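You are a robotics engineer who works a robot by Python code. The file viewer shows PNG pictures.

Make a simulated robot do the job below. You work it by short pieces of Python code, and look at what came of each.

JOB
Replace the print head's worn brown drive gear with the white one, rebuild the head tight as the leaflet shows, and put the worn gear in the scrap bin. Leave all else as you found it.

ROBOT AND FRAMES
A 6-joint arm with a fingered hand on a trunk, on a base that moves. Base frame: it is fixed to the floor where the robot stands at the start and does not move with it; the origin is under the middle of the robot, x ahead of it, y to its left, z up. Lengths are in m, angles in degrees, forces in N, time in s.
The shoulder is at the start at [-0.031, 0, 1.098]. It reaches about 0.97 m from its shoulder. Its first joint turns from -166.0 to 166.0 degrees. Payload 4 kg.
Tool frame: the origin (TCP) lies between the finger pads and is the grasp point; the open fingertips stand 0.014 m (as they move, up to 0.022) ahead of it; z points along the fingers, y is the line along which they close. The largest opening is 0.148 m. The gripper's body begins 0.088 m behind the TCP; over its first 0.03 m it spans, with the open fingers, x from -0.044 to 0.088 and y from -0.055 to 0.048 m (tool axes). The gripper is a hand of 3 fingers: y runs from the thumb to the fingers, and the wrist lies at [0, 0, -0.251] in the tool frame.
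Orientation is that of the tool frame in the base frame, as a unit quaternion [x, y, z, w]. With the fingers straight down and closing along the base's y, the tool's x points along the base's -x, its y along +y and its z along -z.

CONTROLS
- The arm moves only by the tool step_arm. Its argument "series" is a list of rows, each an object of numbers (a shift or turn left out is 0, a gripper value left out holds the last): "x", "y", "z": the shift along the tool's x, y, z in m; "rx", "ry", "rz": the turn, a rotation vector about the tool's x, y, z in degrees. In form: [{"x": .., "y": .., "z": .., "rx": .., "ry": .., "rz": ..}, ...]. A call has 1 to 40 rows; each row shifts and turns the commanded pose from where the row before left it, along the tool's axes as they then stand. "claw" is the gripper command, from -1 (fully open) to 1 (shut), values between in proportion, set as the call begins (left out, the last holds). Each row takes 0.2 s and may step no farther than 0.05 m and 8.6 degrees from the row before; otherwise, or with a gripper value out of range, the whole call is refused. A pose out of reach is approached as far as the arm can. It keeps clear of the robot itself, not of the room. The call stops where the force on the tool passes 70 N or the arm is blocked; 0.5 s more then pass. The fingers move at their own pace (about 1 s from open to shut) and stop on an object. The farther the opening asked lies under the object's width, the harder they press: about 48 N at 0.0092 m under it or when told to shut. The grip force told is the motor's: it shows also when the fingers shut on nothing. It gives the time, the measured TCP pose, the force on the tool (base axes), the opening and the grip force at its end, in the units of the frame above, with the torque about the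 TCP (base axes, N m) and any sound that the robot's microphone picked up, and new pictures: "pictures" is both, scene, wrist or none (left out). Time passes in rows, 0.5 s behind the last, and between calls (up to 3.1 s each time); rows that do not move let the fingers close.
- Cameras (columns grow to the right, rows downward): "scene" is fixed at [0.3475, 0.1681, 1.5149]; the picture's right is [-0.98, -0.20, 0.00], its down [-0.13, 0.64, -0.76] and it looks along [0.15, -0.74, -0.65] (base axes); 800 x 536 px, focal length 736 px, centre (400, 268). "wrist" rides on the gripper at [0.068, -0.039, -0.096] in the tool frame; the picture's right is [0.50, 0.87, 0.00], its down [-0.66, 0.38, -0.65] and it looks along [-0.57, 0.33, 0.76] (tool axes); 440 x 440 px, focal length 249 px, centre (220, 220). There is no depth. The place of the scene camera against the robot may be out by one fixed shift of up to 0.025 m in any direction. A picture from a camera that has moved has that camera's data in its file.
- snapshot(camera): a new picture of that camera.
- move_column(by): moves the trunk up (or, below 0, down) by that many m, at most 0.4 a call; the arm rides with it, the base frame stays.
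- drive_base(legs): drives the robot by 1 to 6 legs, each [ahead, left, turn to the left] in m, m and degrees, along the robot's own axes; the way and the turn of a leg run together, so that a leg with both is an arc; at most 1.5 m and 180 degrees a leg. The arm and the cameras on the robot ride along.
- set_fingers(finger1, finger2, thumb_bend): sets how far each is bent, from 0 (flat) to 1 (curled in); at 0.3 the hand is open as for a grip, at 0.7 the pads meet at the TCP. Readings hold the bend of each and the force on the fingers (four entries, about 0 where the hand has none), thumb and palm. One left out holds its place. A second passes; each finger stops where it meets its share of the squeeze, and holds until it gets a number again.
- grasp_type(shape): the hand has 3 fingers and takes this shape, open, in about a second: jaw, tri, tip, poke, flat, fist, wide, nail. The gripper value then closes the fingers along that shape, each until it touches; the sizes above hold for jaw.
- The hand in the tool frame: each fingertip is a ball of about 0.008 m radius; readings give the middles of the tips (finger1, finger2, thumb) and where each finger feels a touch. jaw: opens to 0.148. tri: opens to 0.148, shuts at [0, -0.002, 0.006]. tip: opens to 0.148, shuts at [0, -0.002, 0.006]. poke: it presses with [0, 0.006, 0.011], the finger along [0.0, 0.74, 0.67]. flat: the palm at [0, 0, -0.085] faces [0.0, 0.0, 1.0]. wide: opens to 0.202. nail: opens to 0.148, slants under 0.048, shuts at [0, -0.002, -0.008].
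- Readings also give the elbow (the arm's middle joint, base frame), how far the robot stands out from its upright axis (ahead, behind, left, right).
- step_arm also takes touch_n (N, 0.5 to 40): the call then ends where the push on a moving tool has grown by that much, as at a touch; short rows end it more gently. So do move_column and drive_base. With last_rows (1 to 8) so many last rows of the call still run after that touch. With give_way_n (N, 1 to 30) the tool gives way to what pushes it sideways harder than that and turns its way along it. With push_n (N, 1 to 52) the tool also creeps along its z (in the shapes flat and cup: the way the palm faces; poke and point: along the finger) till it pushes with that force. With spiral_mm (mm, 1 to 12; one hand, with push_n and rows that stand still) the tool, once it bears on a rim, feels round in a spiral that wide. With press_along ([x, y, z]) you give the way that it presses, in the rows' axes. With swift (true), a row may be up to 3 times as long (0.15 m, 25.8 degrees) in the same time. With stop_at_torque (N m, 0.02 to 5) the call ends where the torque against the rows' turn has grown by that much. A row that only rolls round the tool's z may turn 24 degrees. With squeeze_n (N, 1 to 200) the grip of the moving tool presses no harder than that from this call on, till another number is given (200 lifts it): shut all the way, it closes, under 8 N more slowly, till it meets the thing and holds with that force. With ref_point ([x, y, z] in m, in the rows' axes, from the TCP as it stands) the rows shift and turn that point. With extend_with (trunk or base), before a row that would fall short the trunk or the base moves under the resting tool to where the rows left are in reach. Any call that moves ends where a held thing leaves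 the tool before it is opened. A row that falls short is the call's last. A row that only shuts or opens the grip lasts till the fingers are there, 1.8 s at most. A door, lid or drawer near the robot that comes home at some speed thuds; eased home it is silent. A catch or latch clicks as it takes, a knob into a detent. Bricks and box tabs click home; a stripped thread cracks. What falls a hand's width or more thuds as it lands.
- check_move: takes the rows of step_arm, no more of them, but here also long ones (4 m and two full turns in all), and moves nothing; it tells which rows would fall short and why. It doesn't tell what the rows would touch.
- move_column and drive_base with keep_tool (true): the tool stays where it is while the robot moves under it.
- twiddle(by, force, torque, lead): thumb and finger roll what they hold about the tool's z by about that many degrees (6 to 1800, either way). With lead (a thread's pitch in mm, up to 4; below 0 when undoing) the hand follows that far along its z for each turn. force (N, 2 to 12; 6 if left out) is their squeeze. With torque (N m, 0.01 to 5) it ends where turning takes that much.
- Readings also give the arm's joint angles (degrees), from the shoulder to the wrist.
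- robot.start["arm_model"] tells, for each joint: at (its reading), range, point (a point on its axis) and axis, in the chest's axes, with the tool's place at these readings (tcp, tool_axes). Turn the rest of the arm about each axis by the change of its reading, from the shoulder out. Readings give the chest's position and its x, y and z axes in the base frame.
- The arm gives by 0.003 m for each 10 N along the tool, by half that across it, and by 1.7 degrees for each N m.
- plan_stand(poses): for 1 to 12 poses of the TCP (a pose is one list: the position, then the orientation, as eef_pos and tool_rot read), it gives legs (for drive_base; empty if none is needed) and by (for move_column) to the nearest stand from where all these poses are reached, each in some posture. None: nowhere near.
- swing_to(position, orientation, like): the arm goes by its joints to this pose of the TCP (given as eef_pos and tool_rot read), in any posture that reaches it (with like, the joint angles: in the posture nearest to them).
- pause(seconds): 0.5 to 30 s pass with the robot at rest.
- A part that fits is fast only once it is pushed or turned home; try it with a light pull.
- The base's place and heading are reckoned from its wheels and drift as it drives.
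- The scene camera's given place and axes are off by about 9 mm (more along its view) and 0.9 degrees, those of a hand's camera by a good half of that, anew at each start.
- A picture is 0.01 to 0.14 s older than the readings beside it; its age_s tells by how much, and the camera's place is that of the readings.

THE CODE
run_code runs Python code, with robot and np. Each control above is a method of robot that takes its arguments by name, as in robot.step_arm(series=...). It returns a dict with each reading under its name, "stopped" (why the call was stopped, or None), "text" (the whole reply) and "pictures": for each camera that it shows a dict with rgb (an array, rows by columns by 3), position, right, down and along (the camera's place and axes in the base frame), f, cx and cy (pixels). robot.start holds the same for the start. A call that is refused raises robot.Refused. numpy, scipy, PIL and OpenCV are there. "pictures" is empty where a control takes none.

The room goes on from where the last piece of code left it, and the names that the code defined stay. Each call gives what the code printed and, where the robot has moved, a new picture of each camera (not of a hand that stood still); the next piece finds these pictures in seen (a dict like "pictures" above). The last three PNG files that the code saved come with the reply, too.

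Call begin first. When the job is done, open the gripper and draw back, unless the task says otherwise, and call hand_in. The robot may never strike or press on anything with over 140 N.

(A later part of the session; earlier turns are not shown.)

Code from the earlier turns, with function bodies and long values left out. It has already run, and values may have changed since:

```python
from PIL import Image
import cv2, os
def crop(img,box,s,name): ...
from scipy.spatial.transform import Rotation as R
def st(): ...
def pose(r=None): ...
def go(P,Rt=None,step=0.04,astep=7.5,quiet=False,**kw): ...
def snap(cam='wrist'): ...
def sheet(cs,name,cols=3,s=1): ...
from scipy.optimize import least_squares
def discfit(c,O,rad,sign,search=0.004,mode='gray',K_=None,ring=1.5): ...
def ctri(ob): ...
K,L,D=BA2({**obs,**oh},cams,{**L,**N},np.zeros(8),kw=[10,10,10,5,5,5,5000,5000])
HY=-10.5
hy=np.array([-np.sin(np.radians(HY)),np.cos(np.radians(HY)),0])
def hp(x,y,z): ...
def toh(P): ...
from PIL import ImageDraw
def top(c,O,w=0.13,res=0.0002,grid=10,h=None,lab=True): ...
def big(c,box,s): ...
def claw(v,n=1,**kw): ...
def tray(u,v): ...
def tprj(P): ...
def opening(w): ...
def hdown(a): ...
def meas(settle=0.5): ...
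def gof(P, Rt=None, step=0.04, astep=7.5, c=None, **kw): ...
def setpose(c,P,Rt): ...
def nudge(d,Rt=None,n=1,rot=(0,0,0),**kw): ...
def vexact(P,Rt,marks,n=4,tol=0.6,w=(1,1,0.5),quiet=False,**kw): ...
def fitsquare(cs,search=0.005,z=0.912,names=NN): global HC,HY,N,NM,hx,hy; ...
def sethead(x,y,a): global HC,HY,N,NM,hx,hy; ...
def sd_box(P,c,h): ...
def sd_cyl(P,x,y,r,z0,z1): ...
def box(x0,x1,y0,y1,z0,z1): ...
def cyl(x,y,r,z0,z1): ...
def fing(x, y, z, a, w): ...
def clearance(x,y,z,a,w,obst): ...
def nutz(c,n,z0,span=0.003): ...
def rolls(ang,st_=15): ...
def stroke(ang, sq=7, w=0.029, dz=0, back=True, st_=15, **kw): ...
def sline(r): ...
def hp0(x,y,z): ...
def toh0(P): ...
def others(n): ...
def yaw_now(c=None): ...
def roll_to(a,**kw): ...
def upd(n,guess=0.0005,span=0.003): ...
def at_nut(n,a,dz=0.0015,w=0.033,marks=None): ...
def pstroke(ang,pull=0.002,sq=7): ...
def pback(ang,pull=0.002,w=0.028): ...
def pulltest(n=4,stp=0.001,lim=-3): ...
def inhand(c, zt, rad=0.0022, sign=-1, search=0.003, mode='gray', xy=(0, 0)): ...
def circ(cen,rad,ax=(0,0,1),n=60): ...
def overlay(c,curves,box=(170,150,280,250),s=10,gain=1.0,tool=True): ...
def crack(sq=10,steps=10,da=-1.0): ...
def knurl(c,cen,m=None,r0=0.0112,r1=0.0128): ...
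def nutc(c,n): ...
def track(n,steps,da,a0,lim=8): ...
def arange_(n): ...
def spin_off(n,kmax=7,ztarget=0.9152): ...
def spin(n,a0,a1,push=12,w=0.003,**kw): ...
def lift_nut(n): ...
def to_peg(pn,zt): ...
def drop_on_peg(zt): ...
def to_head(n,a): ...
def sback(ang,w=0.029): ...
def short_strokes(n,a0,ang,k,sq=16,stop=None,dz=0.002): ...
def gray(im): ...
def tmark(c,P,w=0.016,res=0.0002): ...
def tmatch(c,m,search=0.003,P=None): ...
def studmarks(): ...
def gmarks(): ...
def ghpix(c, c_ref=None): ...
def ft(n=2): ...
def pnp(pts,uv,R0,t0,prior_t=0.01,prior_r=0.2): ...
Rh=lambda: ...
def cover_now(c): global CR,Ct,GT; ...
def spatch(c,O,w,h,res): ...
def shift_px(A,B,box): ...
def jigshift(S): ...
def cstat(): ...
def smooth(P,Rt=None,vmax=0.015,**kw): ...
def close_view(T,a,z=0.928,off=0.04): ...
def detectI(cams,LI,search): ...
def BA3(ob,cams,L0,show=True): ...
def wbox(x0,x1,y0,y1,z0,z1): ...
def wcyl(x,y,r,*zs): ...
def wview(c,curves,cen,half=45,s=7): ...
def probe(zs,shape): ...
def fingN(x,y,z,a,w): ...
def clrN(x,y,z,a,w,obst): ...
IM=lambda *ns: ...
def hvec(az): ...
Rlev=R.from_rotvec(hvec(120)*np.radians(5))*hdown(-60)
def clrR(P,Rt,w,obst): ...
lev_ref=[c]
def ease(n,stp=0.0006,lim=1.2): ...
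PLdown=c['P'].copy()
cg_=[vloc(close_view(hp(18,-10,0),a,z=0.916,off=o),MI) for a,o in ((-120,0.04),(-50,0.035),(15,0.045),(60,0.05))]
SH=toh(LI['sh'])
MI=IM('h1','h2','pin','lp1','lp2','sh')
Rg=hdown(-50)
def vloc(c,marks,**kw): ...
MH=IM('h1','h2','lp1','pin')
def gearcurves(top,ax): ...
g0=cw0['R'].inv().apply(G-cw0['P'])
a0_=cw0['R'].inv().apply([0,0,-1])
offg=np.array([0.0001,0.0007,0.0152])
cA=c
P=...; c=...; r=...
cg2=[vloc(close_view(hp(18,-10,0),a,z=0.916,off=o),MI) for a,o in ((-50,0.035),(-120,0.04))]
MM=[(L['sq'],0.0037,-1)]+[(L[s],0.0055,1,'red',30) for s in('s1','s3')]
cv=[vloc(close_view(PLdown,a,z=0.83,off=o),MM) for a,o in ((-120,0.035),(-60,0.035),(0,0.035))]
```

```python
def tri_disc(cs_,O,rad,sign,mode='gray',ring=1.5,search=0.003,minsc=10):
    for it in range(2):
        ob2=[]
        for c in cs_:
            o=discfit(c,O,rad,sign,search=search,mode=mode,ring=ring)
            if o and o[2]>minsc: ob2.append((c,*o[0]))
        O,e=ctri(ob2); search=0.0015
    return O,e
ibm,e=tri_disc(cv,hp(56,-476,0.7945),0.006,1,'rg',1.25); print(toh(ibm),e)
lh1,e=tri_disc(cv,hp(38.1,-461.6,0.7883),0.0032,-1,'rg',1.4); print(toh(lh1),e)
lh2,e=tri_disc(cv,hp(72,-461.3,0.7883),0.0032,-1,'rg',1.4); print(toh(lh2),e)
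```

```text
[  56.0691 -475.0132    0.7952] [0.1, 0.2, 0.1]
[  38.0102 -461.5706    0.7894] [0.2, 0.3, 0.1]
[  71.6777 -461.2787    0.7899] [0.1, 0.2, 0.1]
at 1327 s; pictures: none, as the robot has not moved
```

```python
ML=MM+[(ibm,0.006,1,'rg',20),(lh1,0.0032,-1,'rg',12)]
def vmarks_ok(c): return c.get('nv')
a1,a2=toh(lh1),toh(lh2); mid=(a1+a2)/2
Rl2=R.from_euler('z',0.5,degrees=True)*Rlev; Pl2=hp(mid[0],mid[1]+0.6,0.7974)
claw(opening(0.017),3,squeeze_n=7)
go(Pl2+[0,0,0.03],Rl2,quiet=True)
c=vexact(Pl2+[0,0,0.008],Rl2,ML,step=0.005,touch_n=3,tol=0.7)
c=vexact(Pl2,Rl2,ML,step=0.002,touch_n=2.5,tol=0.5,w=(1,1,1),n=6); cl0=c
r=claw(1,4,squeeze_n=6.5); print(sline(r),r['mean force'],r.get('touch')); cl1=meas()
nudge([0,0,0.008],n=5); cl2=meas(); print(sline(st()),st().get('touch'))
sheet([big(x,(175,140,275,240),5) for x in (cl0,cl1,cl2,lev_ref[2])],'a.png',cols=4)
```

```text
vloc jump ignored [-0.7 -0.1  2.1]
err mm [ 0.2697 -0.0039  0.2701] [-0.0459  0.0045  0.09  ] nv 2
err mm [ 0.3275 -0.1766 -0.1168] [-0.0591 -0.0076  0.2063] nv 2
F[-0.4, 1.0, 0.7] Tz0.00 op0.0096 ff[5.9, 5.5, 5.6] J7 -41.5  [-0.2, -0.22, 1.16] [[0.0084, 0.0022, -0.0019], [-0.0071, 0.0047, -0.0015], [0.0021, -0.0085, 0.0]]
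F[0.5, 0.6, 1.1] Tz-0.02 op0.0094 ff[5.7, 5.1, 5.3] J7 -41.5  [[0.0081, 0.0029, -0.0021], [-0.0056, 0.0048, -0.0014], [0.0015, -0.0087, 0.0003]]
at 1339 s; pictures: scene, wrist, a.png
```

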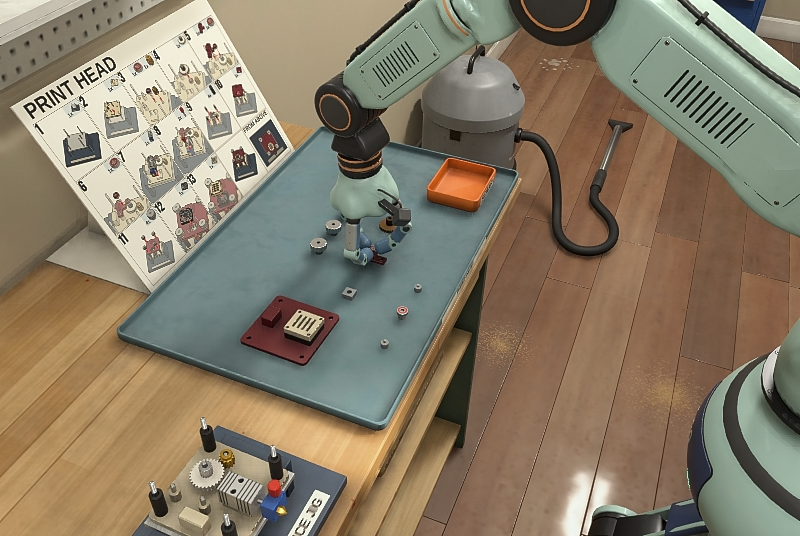

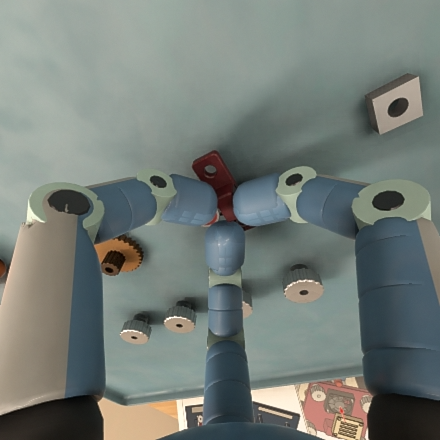

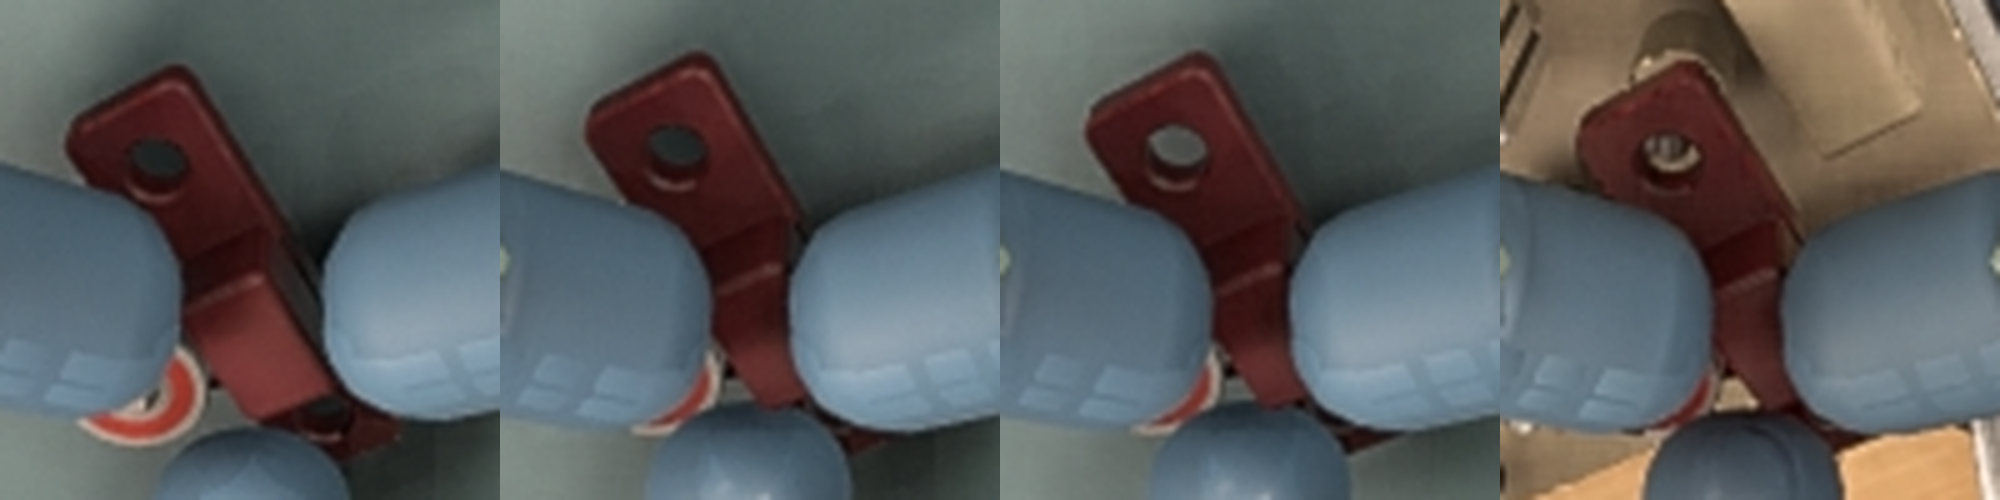

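```python
from scipy.ndimage import map_coordinates, gaussian_filter
def line(a,b,n): return np.linspace(np.array(a,float),np.array(b,float),n)/1000
def arc(cx,cy,r,z,a0,a1,n):
    t=np.radians(np.linspace(a0,a1,n)); return np.c_[cx+r*np.cos(t),cy+r*np.sin(t),np.full(n,z)]/1000
def edgefit(c,curves,R0,t0,sig_t=(3,3,1.0),sig_r=(2,2,6),iters=(3,2,1.2,1.0),show=None,box=(175,140,275,240),s=8,mask=None):
    # curves: (points, channel, polarity along the left normal in the picture or 0)
    im=c['rgb'].astype(np.float32); ch=dict(rg=(im[...,0]-im[...,1])/(im.mean(-1)+25)*100,gray=np.log(im.mean(-1)+10)*40)
    ch={k:gaussian_filter(v,0.5) for k,v in ch.items()}
    fm=cv2.dilate(((im[...,2]>im[...,0]+6)&(im[...,2]>im[...,1]+3)).astype(np.uint8),np.ones((4,4),np.uint8))>0 if mask is None else mask
    x=np.zeros(6); T=lambda x,p:(R0*R.from_rotvec(np.radians(x[3:]))).apply(p)+t0+R0.apply(x[:3])/1000
    for rng in iters:
        ob=[]
        for pts,cn_,pol in curves:
            uv=tprj(T(x,pts)); tg=np.gradient(uv,axis=0); tg/=np.linalg.norm(tg,axis=1,keepdims=True); nr=np.c_[tg[:,1],-tg[:,0]]
            ss=np.arange(-rng-0.5,rng+0.51,0.1)
            for p,q,n in zip(pts,uv,nr):
                if not(2<q[0]<438 and 2<q[1]<438) or fm[int(q[1]),int(q[0])]: continue
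                pp=q+ss[:,None]*n-0.5; g=map_coordinates(ch[cn_],[pp[:,1],pp[:,0]],order=3,prefilter=False) if 0 else map_coordinates(ch[cn_],[pp[:,1],pp[:,0]],order=1)
                d=g[10:]-g[:-10]; d=np.abs(d) if pol==0 else d*pol; k=d.argmax()
                if d[k]<5 or k in (0,len(d)-1): continue
                w=np.clip(d-0.7*d[k],0,None)*(np.abs(np.arange(len(d))-k)<=8); off=(ss[5:-5]*w).sum()/w.sum(); ob.append((p,q+off*n,n))
        Pp=np.array([o[0] for o in ob]);Q=np.array([o[1] for o in ob]);Nn=np.array([o[2] for o in ob])
        f=lambda x:np.r_[((tprj(T(x,Pp))-Q)*Nn).sum(1)/0.35,x[:3]/sig_t,x[3:]/sig_r]
        sol=least_squares(f,x,loss='soft_l1',f_scale=1.0); x=sol.x
    Rr=R0*R.from_rotvec(np.radians(x[3:])); tt=t0+R0.apply(x[:3])/1000
    if show is not None:
        o=Image.fromarray(overlay(c,[Rr.apply(cv[0])+tt for cv in curves],box=box,s=s,gain=1.3)); d=ImageDraw.Draw(o)
        for q in Q: u,v=(q[0]-box[0])*s,(q[1]-box[1])*s; d.ellipse([u-2,v-2,u+2,v+2],fill=(255,255,0))
        show.append(np.array(o))
    return Rr,tt,len(ob),float(np.sqrt(np.mean(sol.fun[:-6]**2))*0.35)
# lever frame: origin between the holes on the plate's top; axes as the head's
LEVC=[(line((-23.9,-4.5,-5.7),(-23.9,4.5,-5.7),9),'rg',0),(line((-21,7,-5.7),(0,7,-5.7),16),'rg',0),(line((-21.5,-7,-0.3),(-13,-7,-0.3),8),'rg',0),
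 (arc(-17,0,3.3,0,80,220,10),'rg',0),(arc(-17,0,3.3,-6,-85,25,8),'rg',0),(arc(1,-13.6,7.5,5.2,-40,90,14),'gray',0),(line((14,-7,-0.3),(22,-7,-0.3),7),'rg',0),(line((23.9,-5,-0.3),(23.9,5,-0.3),7),'rg',0)]
def lever_world(c,Rr,tt):
    Pw=c['P']+c['R'].apply(tt); Rw=c['R']*Rr
    return toh(Pw),np.degrees((Rh().inv()*Rw).as_rotvec())
LR0=cl0['R'].inv()*R.from_euler('z',HY+0.5,degrees=True); Lt0=cl0['R'].inv().apply(hp(mid[0],mid[1],0.7897)-cl0['P'])
sh_=[]
Rr,tt,n_,rms=edgefit(cl0,LEVC,LR0,Lt0,show=sh_); print('on mat',lever_world(cl0,Rr,tt),'true',mid,n_,rms)
Lt1=Lt0+LR0.apply([-0.0005,0.002,-0.0005])
Rr,tt,n_,rms=edgefit(cl2,LEVC,LR0,Lt1,show=sh_); print('held',LR0.inv().apply(tt-Lt0)*1000,np.degrees((LR0.inv()*Rr).as_rotvec()),n_,rms); LR1,Lt1=Rr,tt
for cr in lev_ref[:2]:
    Rr,tt,n_,rms=edgefit(cr,LEVC,LR0,Lt1,show=sh_); print('on posts',lever_world(cr,Rr,tt),n_,rms)
sheet(sh_,'a.png',cols=2)
```

```text
on mat (array([  57.1281, -463.1653,    0.7861]), array([-2.2843, -2.3828,  1.5494])) true [  54.844  -461.4247    0.7896] 61 0.2145672089165585
held [ 2.4624  0.1777 -4.5067] [-3.0909 -7.2116  0.8607] 52 0.22517825589520887
on posts (array([20.9892, 20.6337,  0.8764]), array([-2.5459, -0.2237, -0.5331])) 43 0.3008648554266919
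on posts (array([20.7898, 21.4304,  0.8805]), array([-2.9394,  1.454 , -0.0286])) 51 0.3425772436930439
at 1339 s; pictures: a.png
```

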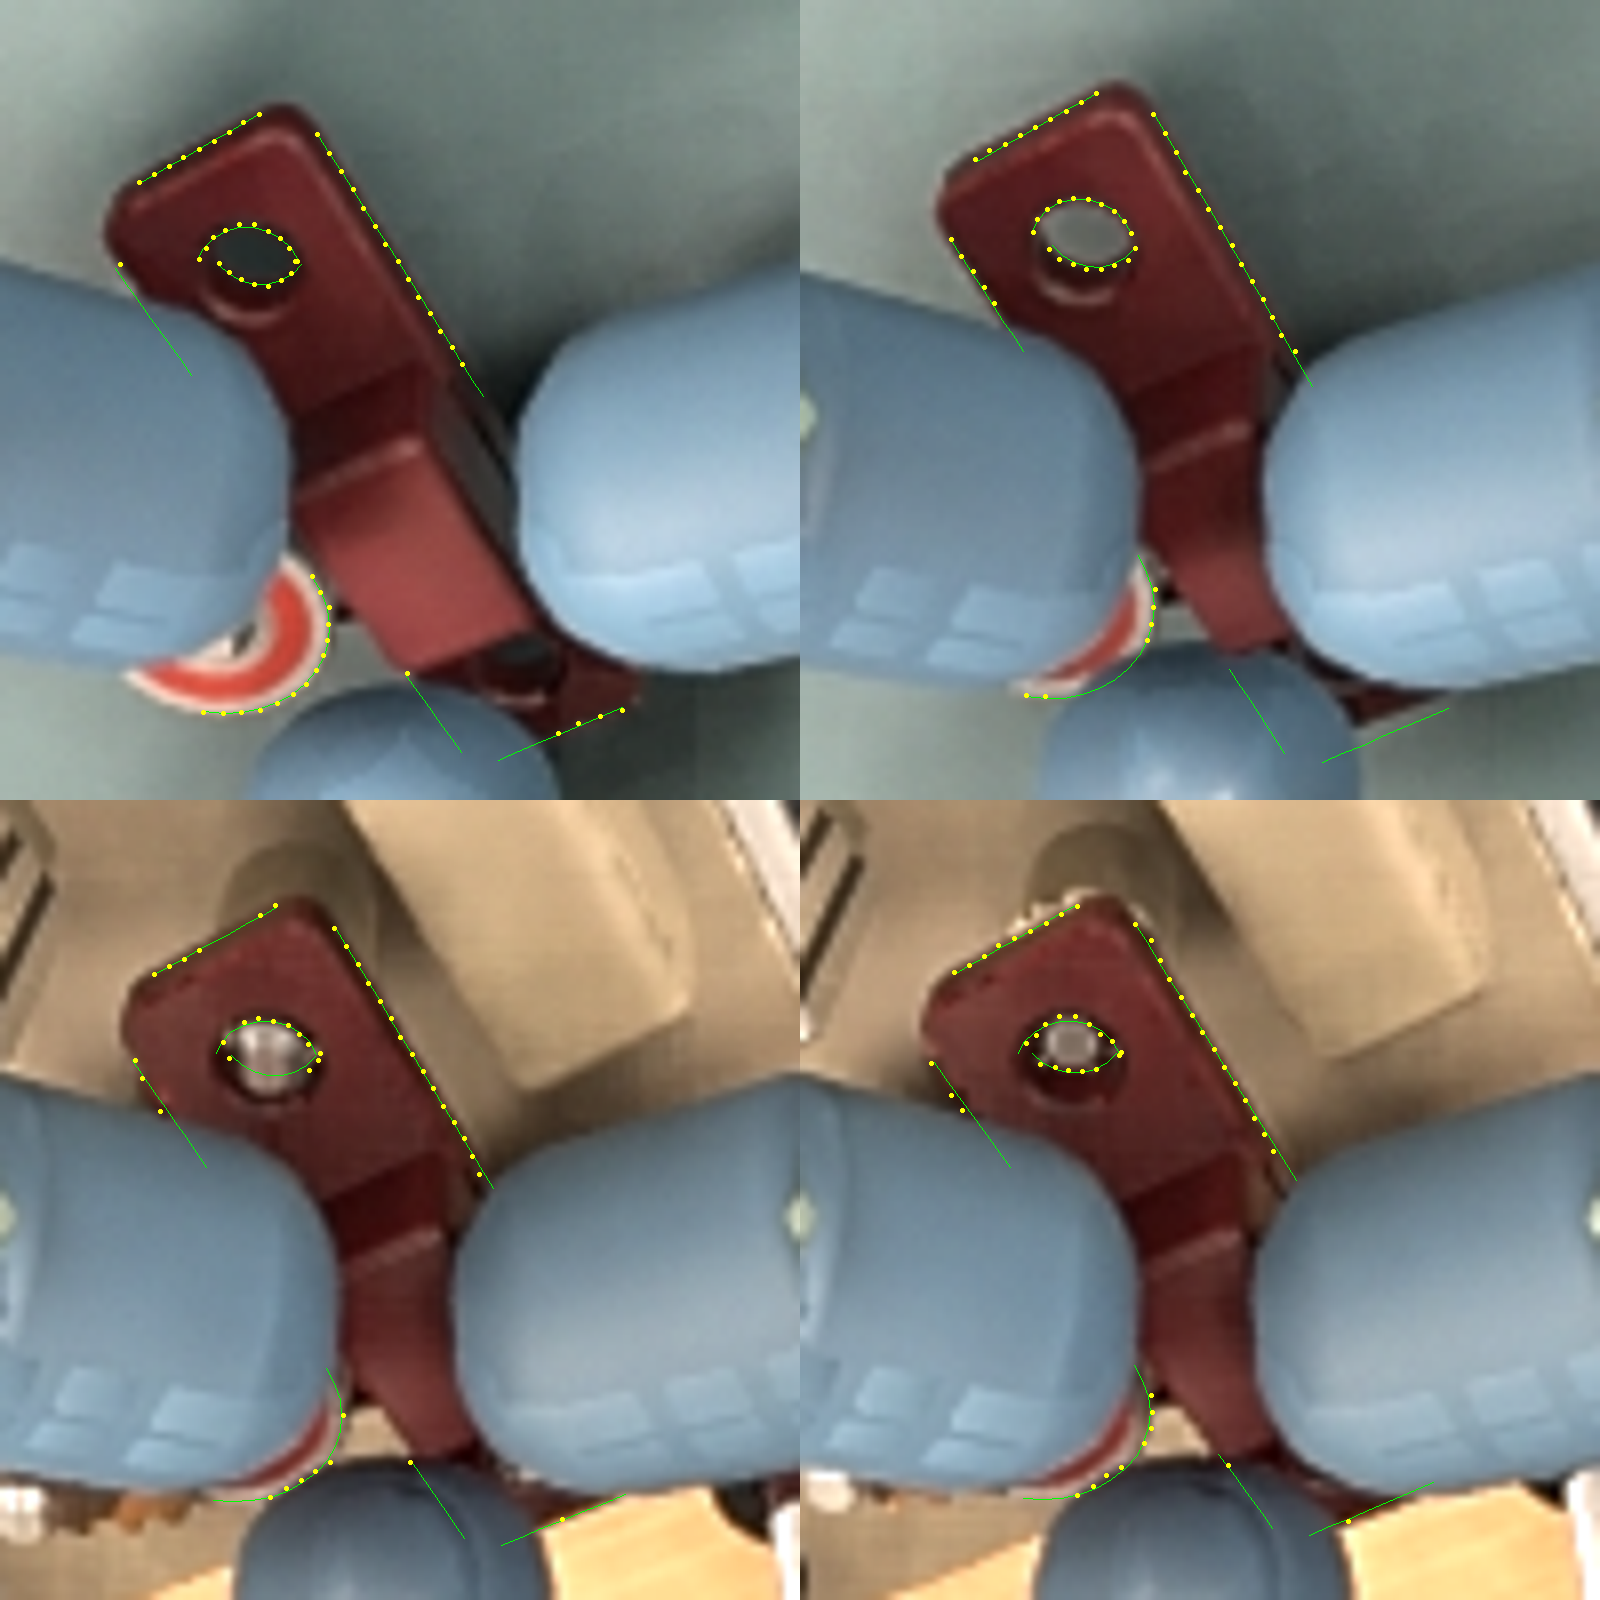

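```python
def snapmodel(c,curves,R0,t0,rng=2.5):
    im=c['rgb'].astype(np.float32); ch=dict(rg=(im[...,0]-im[...,1])/(im.mean(-1)+25)*100,gray=np.log(im.mean(-1)+10)*40)
    ch={k:gaussian_filter(v,0.5) for k,v in ch.items()}; out=[]
    fm=cv2.dilate(((im[...,2]>im[...,0]+6)&(im[...,2]>im[...,1]+3)).astype(np.uint8),np.ones((4,4),np.uint8))>0
    for pts,cn_,pol in curves:
        W=R0.apply(pts)+t0; uv=tprj(W); tg=np.gradient(uv,axis=0); tg/=np.linalg.norm(tg,axis=1,keepdims=True); nr=np.c_[tg[:,1],-tg[:,0]]
        ss=np.arange(-rng-0.5,rng+0.51,0.1); new=[]
        for w_,q,n in zip(W,uv,nr):
            if fm[int(q[1]),int(q[0])]: continue
            pp=q+ss[:,None]*n-0.5; g=map_coordinates(ch[cn_],[pp[:,1],pp[:,0]],order=1); d=np.abs(g[10:]-g[:-10]); k=d.argmax()
            if d[k]<5 or k in (0,len(d)-1): continue
            w=np.clip(d-0.7*d[k],0,None)*(np.abs(np.arange(len(d))-k)<=8); off=(ss[5:-5]*w).sum()/w.sum()
            o,dd=tray(*(q+off*n)); new.append(R0.inv().apply(o+dd*((w_-o)@dd)-t0))
        if len(new)>=3: out.append((np.array(new),cn_,pol))
    return out
LEVS=snapmodel(cl0,LEVC,LR0,Lt0); print([len(x[0]) for x in LEVS])
def levfit(c,t0,show=None,R0=None):
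    return edgefit(c,LEVS,LR0 if R0 is None else R0,t0,sig_t=(3,3,0.08),sig_r=(0.3,0.3,6),show=show)
sh_=[]; t_in=Lt0+LR0.apply([-0.0003,0.0018,-0.0005])
for nm,cr in (('cl0',cl0),('cl1',cl1),('cl2',cl2),('ref0',lev_ref[0]),('ref1',lev_ref[1])):
    Rr,tt,n_,rms=levfit(cr,Lt0 if nm=='cl0' else t_in,show=sh_); print(nm,LR0.inv().apply(tt-Lt0)*1000,np.degrees((LR0.inv()*Rr).as_rotvec()),lever_world(cr,Rr,tt),n_,round(rms,2))
sheet(sh_[1:],'a.png',cols=2,s=0.8)
```

```text
[8, 14, 3, 10, 8, 14, 4]
cl0 [-0.0022 -0.0046 -0.0072] [-0.0043 -0.0003  0.0263] (array([  54.8418, -461.4293,    0.7897]), array([-0.0043, -0.0003,  0.5263])) 61 0.11
cl1 [ 0.0307  1.9535 -0.4766] [ 0.0033 -0.2079 -0.5828] (array([  54.5966, -459.6098,    0.7881]), array([ 0.0405, -0.2154, -0.3243])) 52 0.22
cl2 [-0.0741  2.0748 -0.4901] [-0.2049 -0.2886 -0.5753] (array([  54.7533, -458.236 ,    0.7957]), array([-0.1443, -0.2947, -0.3103])) 45 0.31
ref0 [ 0.7446  1.0818 -0.4786] [-0.4549 -0.307   0.6108] (array([19.1303, 22.8234,  0.8806]), array([-0.0161, -0.1042,  0.3431])) 41 0.35
ref1 [ 0.2905  1.4169 -0.4833] [-0.1217  0.1416  1.0472] (array([18.64  , 23.4404,  0.8847]), array([0.3052, 0.3753, 0.7048])) 45 0.36
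at 1339 s; pictures: a.png
```

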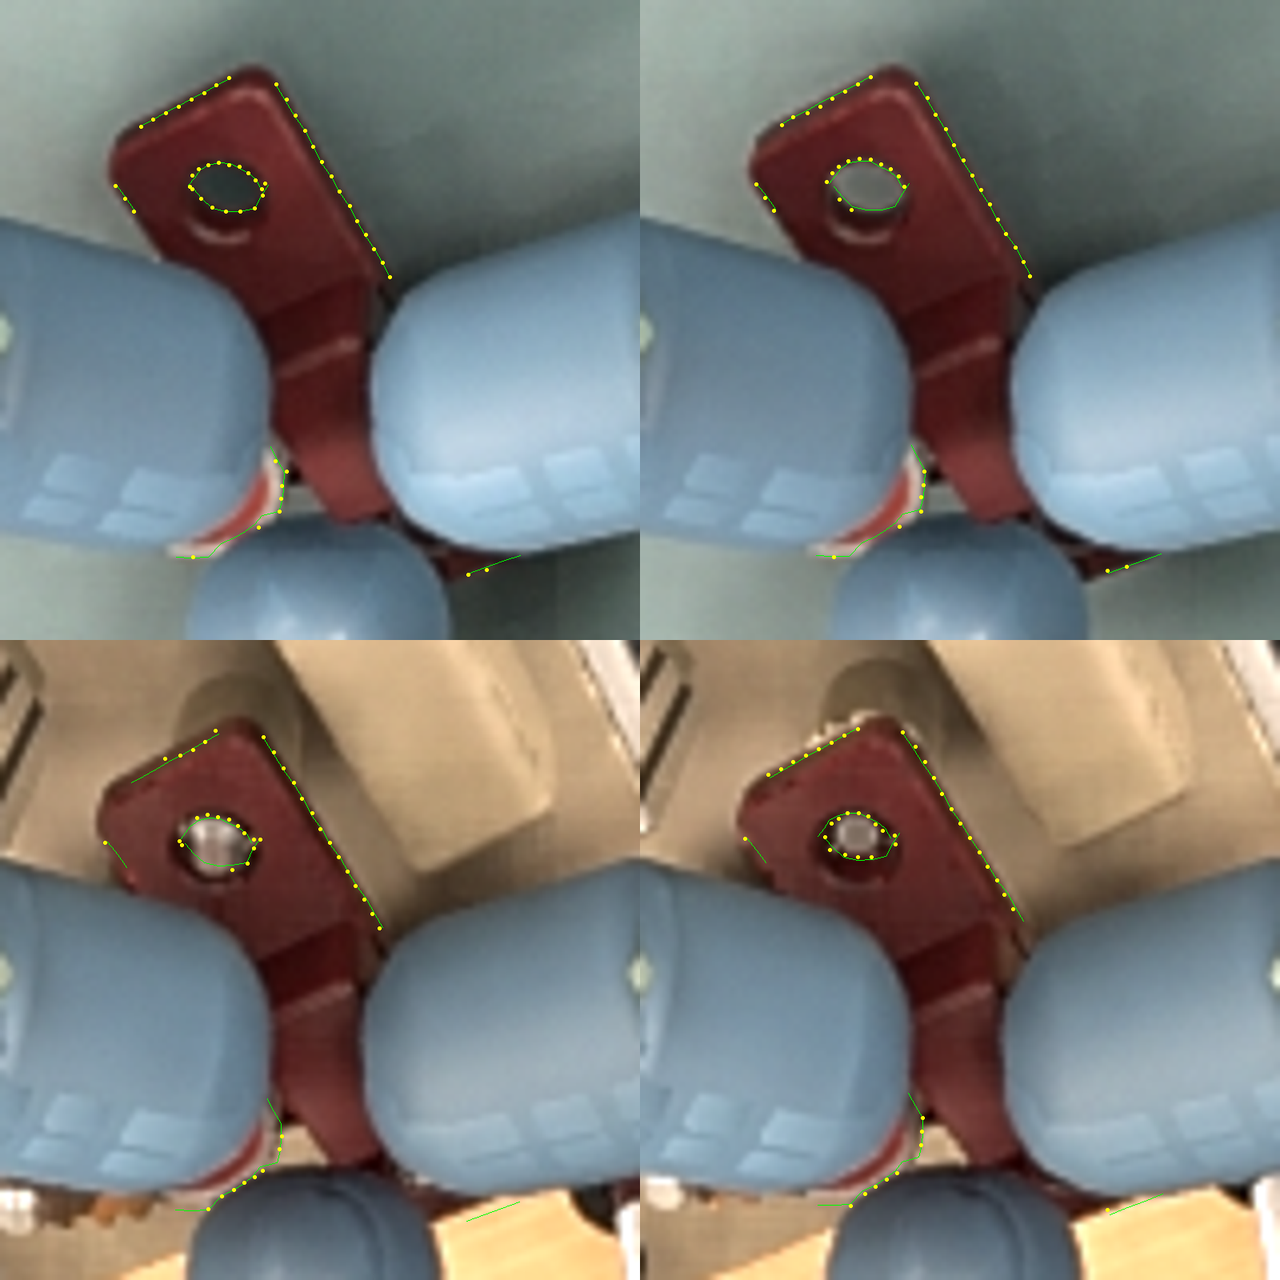

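```python
r=smooth(pose()[0]+[0,0,0.12],Rlev,vmax=0.012); print(sline(r))
r=smooth([0.57,-0.38,0.935],Rlev,vmax=0.016); print(sline(r))
r=smooth(hp(19,20,0.93),Rlev,vmax=0.016); print(sline(r))
r=smooth(hp(19,20,0.902),Rlev,vmax=0.006); print(sline(r))
ML2=IM('h1','h2','pin')
def lev_state(show=None):
    c=vloc(meas(),ML2); Rr,tt,n_,rms=levfit(c,t_in,show=show); w=lever_world(c,Rr,tt); print('lever',np.round(w[0],4),np.round(w[1],1),n_,round(rms,2),'nv',c.get('nv'),st()['mean force']); return c,Rr,tt,w
def lev_goto(z,tol=0.4,n=6,tx=19.0,ty=21.8):
    for i in range(n+1):
        c,Rr,tt,w=lev_state()
        if (np.hypot(w[0][0]-tx,w[0][1]-ty)<tol and abs(w[1][2])<0.6 and abs(w[0][2]-z)<0.001) or i==n: return c
        Rt=R.from_euler('z',-w[1][2],degrees=True)*c['R']; P=hp(tx,ty,z)-Rt.apply(tt)
        r=gof(P,Rt,c=c,step=0.003,touch_n=2.5)
        if r['stopped']: print(r['stopped']); return None
c=lev_goto(0.888)
sh_=[]; lev_state(sh_); Image.fromarray(sh_[0]).save('a.png')
```

```text
F[0.2, 0.8, -1.5] Tz0.01 op0.0096 ff[4.4, 3.9, 4.8] J7 -41.5 
F[0.8, -0.6, -0.1] Tz0.02 op0.0101 ff[4.5, 4.2, 3.5] J7 -11.7 
F[-1.2, 0.0, -0.5] Tz-0.02 op0.0100 ff[4.9, 3.8, 3.1] J7 4.5 
F[0.4, -0.2, 0.4] Tz0.01 op0.0100 ff[4.8, 3.7, 3.1] J7 5.1 
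lever [17.8361 20.9391  0.8945] [-0.6  0.2  2.3] 45 0.38 nv 2 [-0.06, 0.02, -0.16]
lever [18.9717 21.0879  0.8892] [-0.4  0.1 -2.9] 48 0.35 nv 2 [0.02, -0.14, 0.25]
lever [19.2381 22.2536  0.8878] [-0.4  0.  -0.3] 48 0.35 nv 2 [0.07, -0.1, -0.17]
lever [18.5408 21.5623  0.8876] [-0.5  0.2 -0.3] 45 0.38 nv 2 [-0.04, 0.12, 0.12]
lever [19.4496 22.5164  0.8884] [-0.4  0.1 -0. ] 42 0.34 nv 2 [-0.43, 0.26, -0.32]
lever [18.9309 21.0441  0.8883] [-0.4  0.3  0.1] 44 0.36 nv 2 [-0.02, -0.42, -0.22]
lever [19.8411 22.1711  0.888 ] [-0.4  0.1 -1.2] 44 0.36 nv 2 [0.16, 0.18, 0.23]
lever [19.8031 21.8501  0.888 ] [-0.5 -0.  -1.8] 42 0.37 nv 2 [0.17, 0.13, -0.49]
at 1361 s; pictures: scene, wrist, a.png
```

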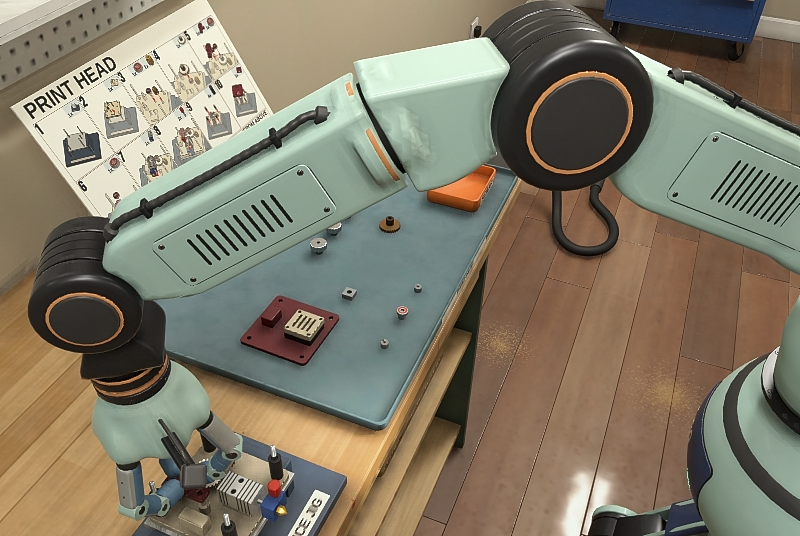

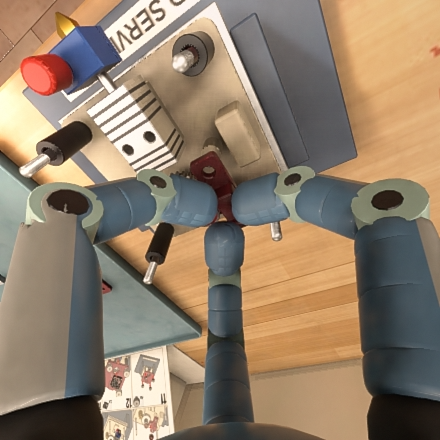

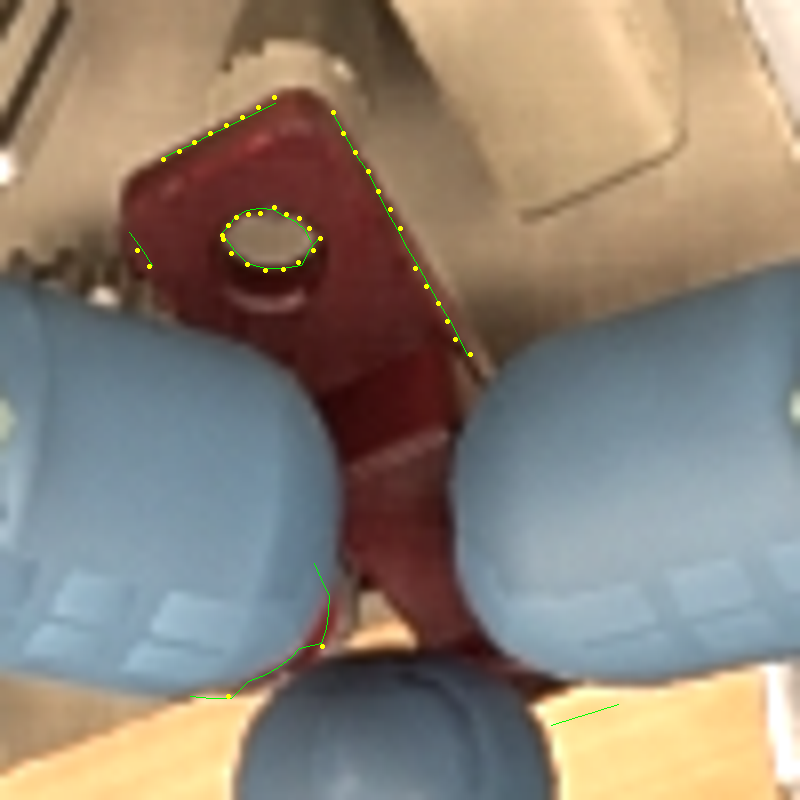

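```python
c=vloc(meas(),ML2); print(toh(c['P']),np.degrees((c['R']*Rlev.inv()).as_rotvec()))
for cr in lev_ref: print(toh(cr['P']),np.degrees((cr['R']*Rlev.inv()).as_rotvec()))
def bright(c,box,s,g=1.5): return np.array(Image.fromarray(np.clip(255*(c['rgb']/255.)**0.7,0,255).astype(np.uint8)).crop(box).resize(((box[2]-box[0])*s,(box[3]-box[1])*s),Image.BICUBIC))
sheet([bright(x,(185,140,260,235),6) for x in (c,lev_ref[2],lev_ref[3],cl2)],'a.png',cols=4)
s=snap('scene'); crop(s['rgb'],(150,460,250,536),9,'b.png')
```

```text
[20.3365 21.9772  0.8961] [-0.3216  0.0006  0.9917]
[18.7718 22.1705  0.8887] [ 0.4112  0.1052 -0.0611]
[18.7375 22.4521  0.8928] [ 0.4041  0.1405 -0.1369]
[18.5964 22.8264  0.8944] [0.3887 0.1418 0.0017]
[18.5213 23.2001  0.8985] [ 0.4413  0.1251 -0.0476]
at 1361 s; pictures: scene, wrist, a.png, b.png
```

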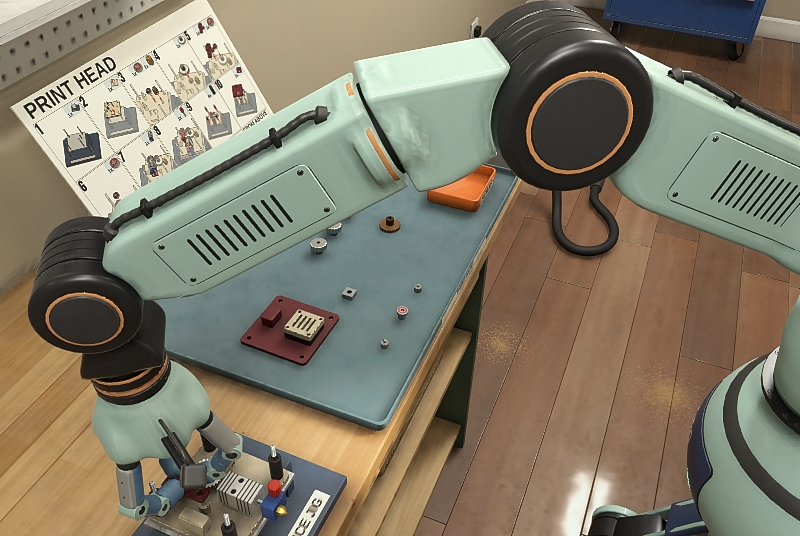

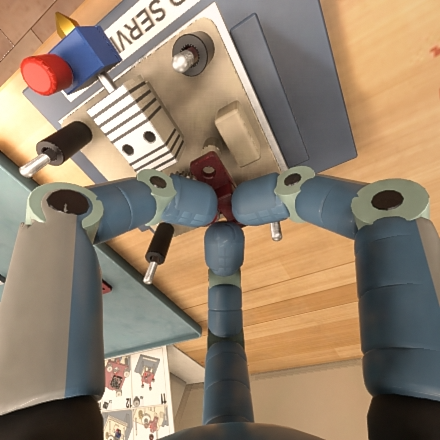

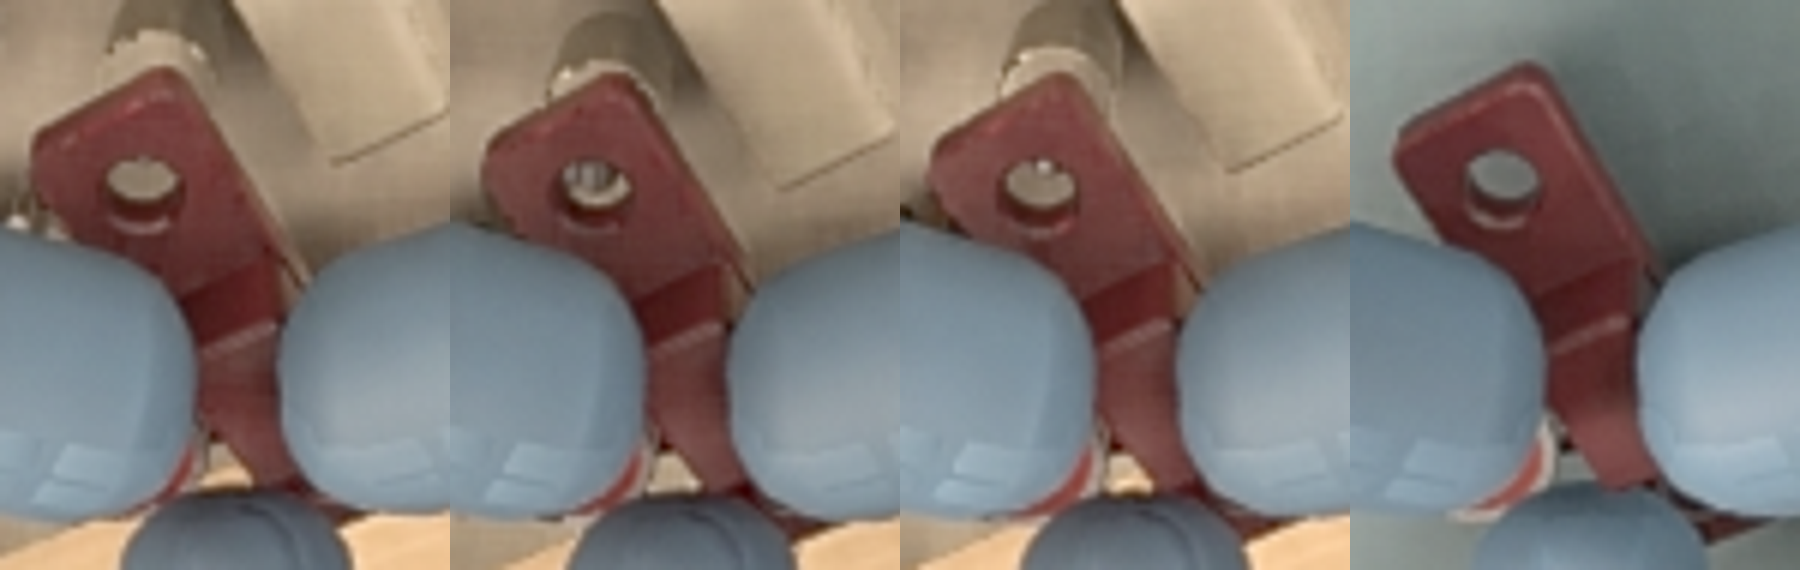

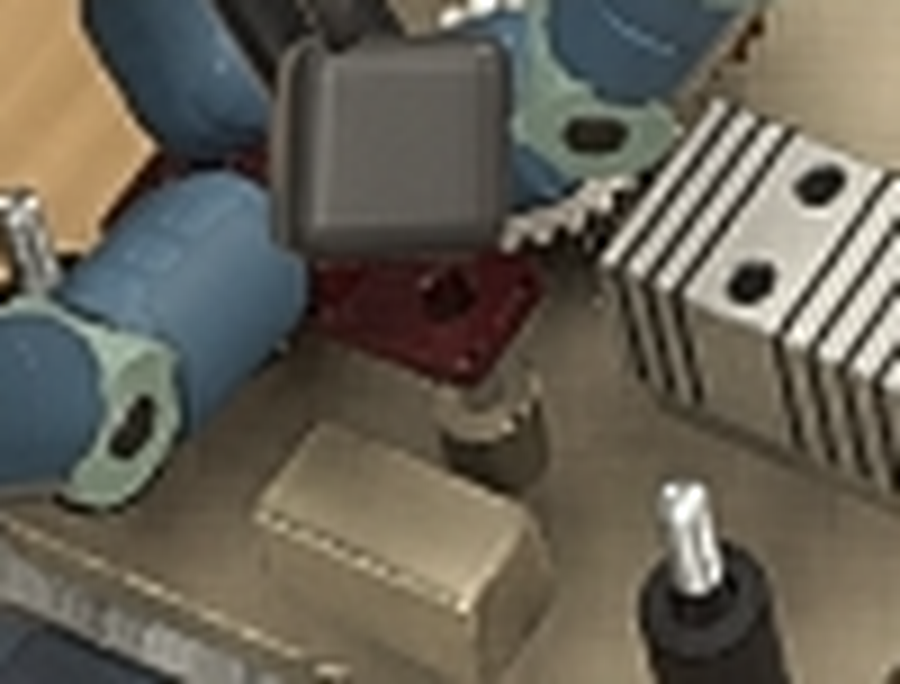

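```python
c,Rr,tt,w=lev_state()
print(toh(c['P']), [ (np.round(toh(x['P']),4)) for x in lev_ref])
big(c,(0,0,440,440),2) if False else None
Image.fromarray(c['rgb']).resize((880,880),Image.LANCZOS).save('now.png')
```

```text
lever [19.8131 22.0487  0.888 ] [-0.4  0.  -1.2] 44 0.37 nv 2 [-0.24, -0.28, 0.08]
[20.347  21.9644  0.8961] [array([18.7718, 22.1705,  0.8887]), array([18.7375, 22.4521,  0.8928]), array([18.5964, 22.8264,  0.8944]), array([18.5213, 23.2001,  0.8985])]
at 1362 s; pictures: scene, wrist, now.png
```

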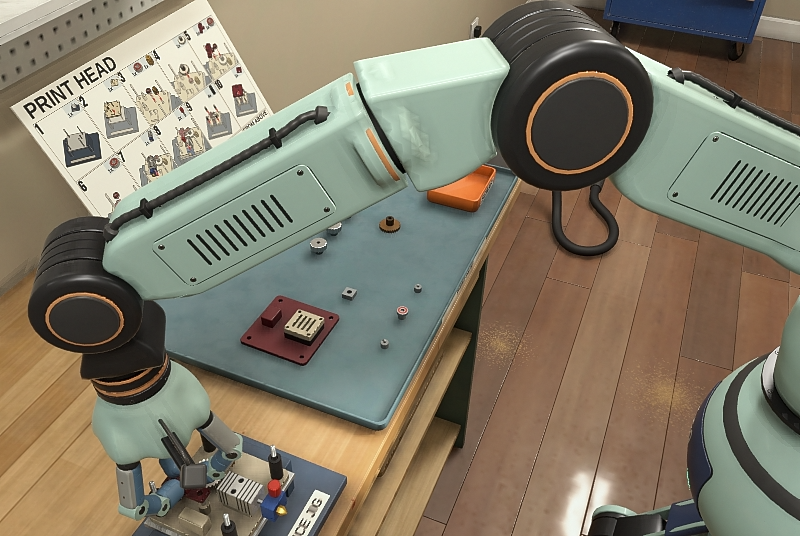

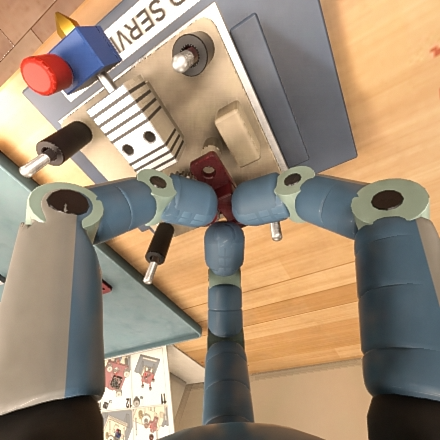

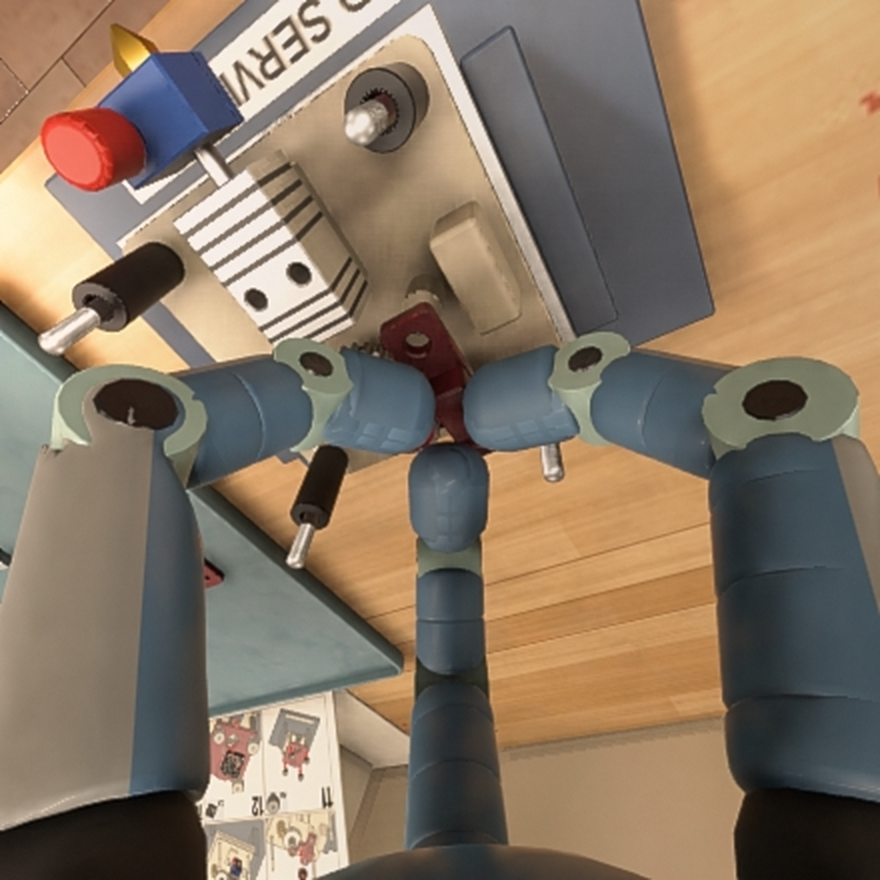

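```python
c=lev_goto(0.8868,tol=0.45,n=4)
print(toh(c['P']))
sheet([bright(c,(165,125,285,245),6),bright(lev_ref[2],(165,125,285,245),6)],'a.png',cols=2)
```

```text
lever [19.8021 22.1068  0.888 ] [-0.4  0.1 -1. ] 44 0.36 nv 2 [-0.09, -0.46, -0.08]
lever [18.8775 22.6249  0.8868] [-0.4  0.1  3.7] 46 0.39 nv 2 [-0.14, -0.13, -0.02]
lever [19.1537 22.062   0.8859] [-0.3  0.2  0. ] 44 0.33 nv 2 [-0.18, 0.17, 0.37]
[19.7608 20.7384  0.894 ]
at 1365 s; pictures: scene, wrist, a.png
```

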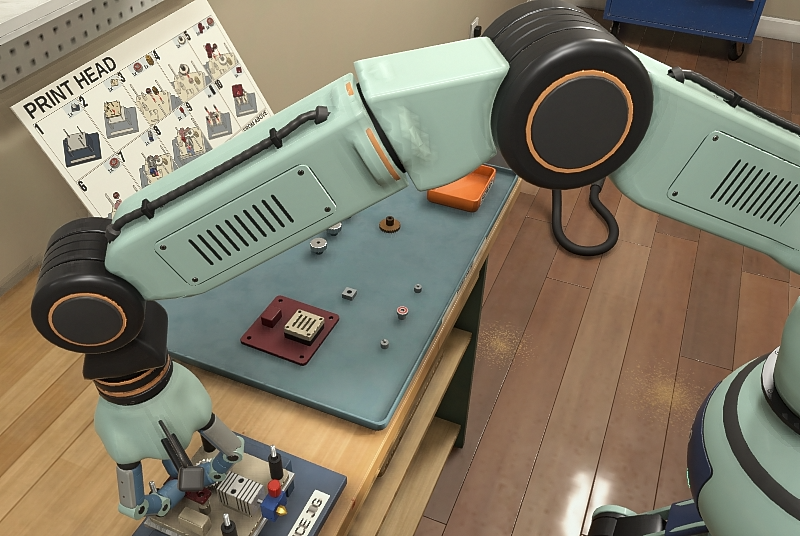

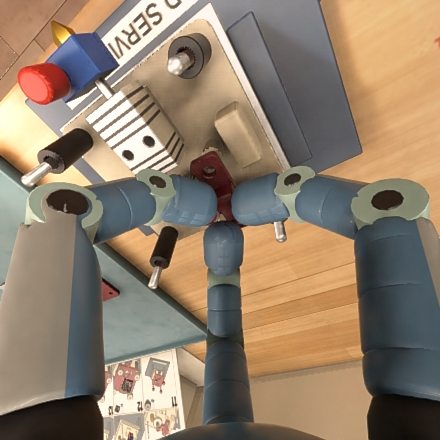

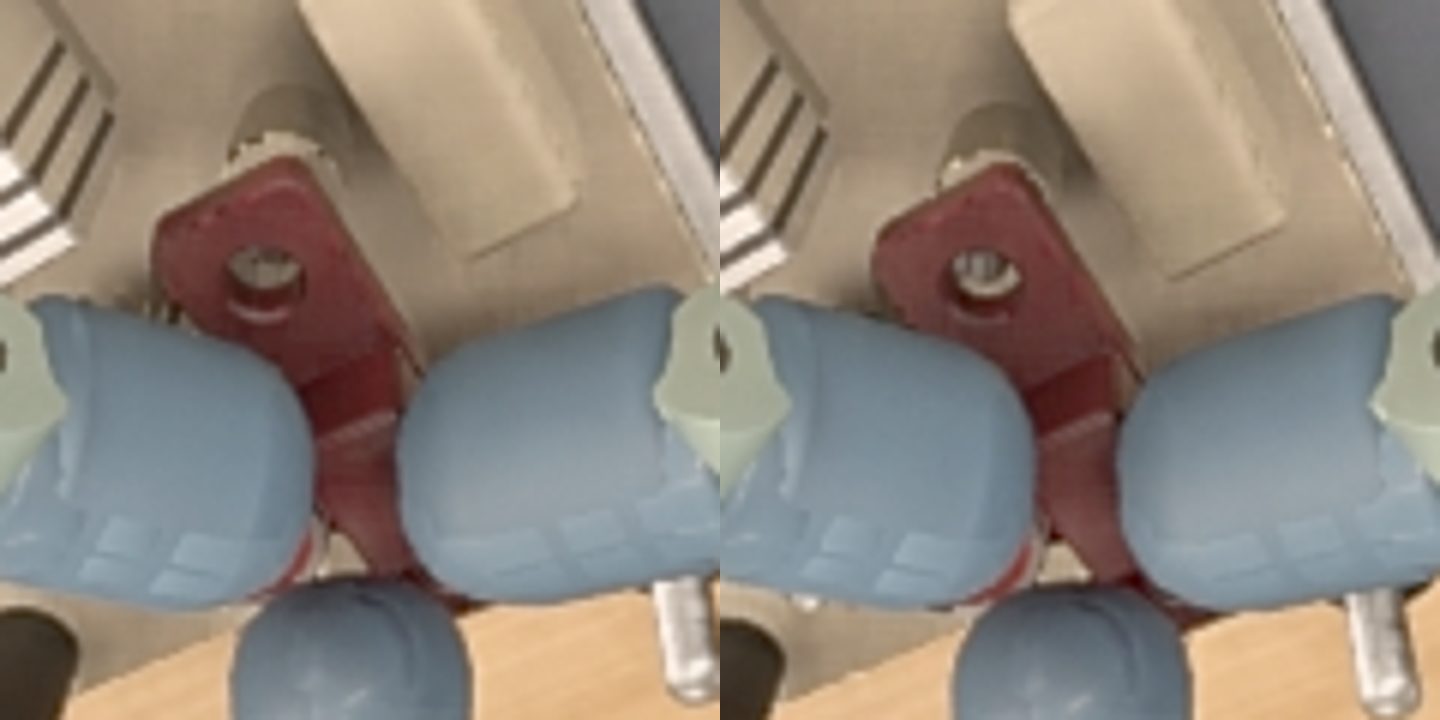

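```python
print([np.round(np.degrees((x['R']*Rlev.inv()).as_rotvec()),2) for x in lev_ref+[c]])
Rt=R.from_euler('z',0.0,degrees=True)*Rlev
c=vexact(hp(19.3,21.9,0.8945),Rt,ML2,tol=0.5,n=4,step=0.003,touch_n=2.5)
print(toh(c['P']),st()['mean force'])
c,Rr,tt,w=lev_state()
sheet([bright(c,(135,105,315,285),4),bright(lev_ref[2],(135,105,315,285),4)],'a.png',cols=2)
```

```text
[array([ 0.41,  0.11, -0.06]), array([ 0.4 ,  0.14, -0.14]), array([0.39, 0.14, 0.  ]), array([ 0.44,  0.13, -0.05]), array([-0.27, -0.08, -1.3 ])]
err mm [ 0.0704 -0.2396  0.3223] [ 0.1211  0.0604 -0.3221] nv 2
[19.4165 21.6792  0.8948] [0.07, 0.23, -0.03]
lever [18.766  21.9874  0.8868] [-0.   0.2 -2.4] 42 0.33 nv 2 [-0.32, 0.2, -0.28]
at 1367 s; pictures: scene, wrist, a.png
```

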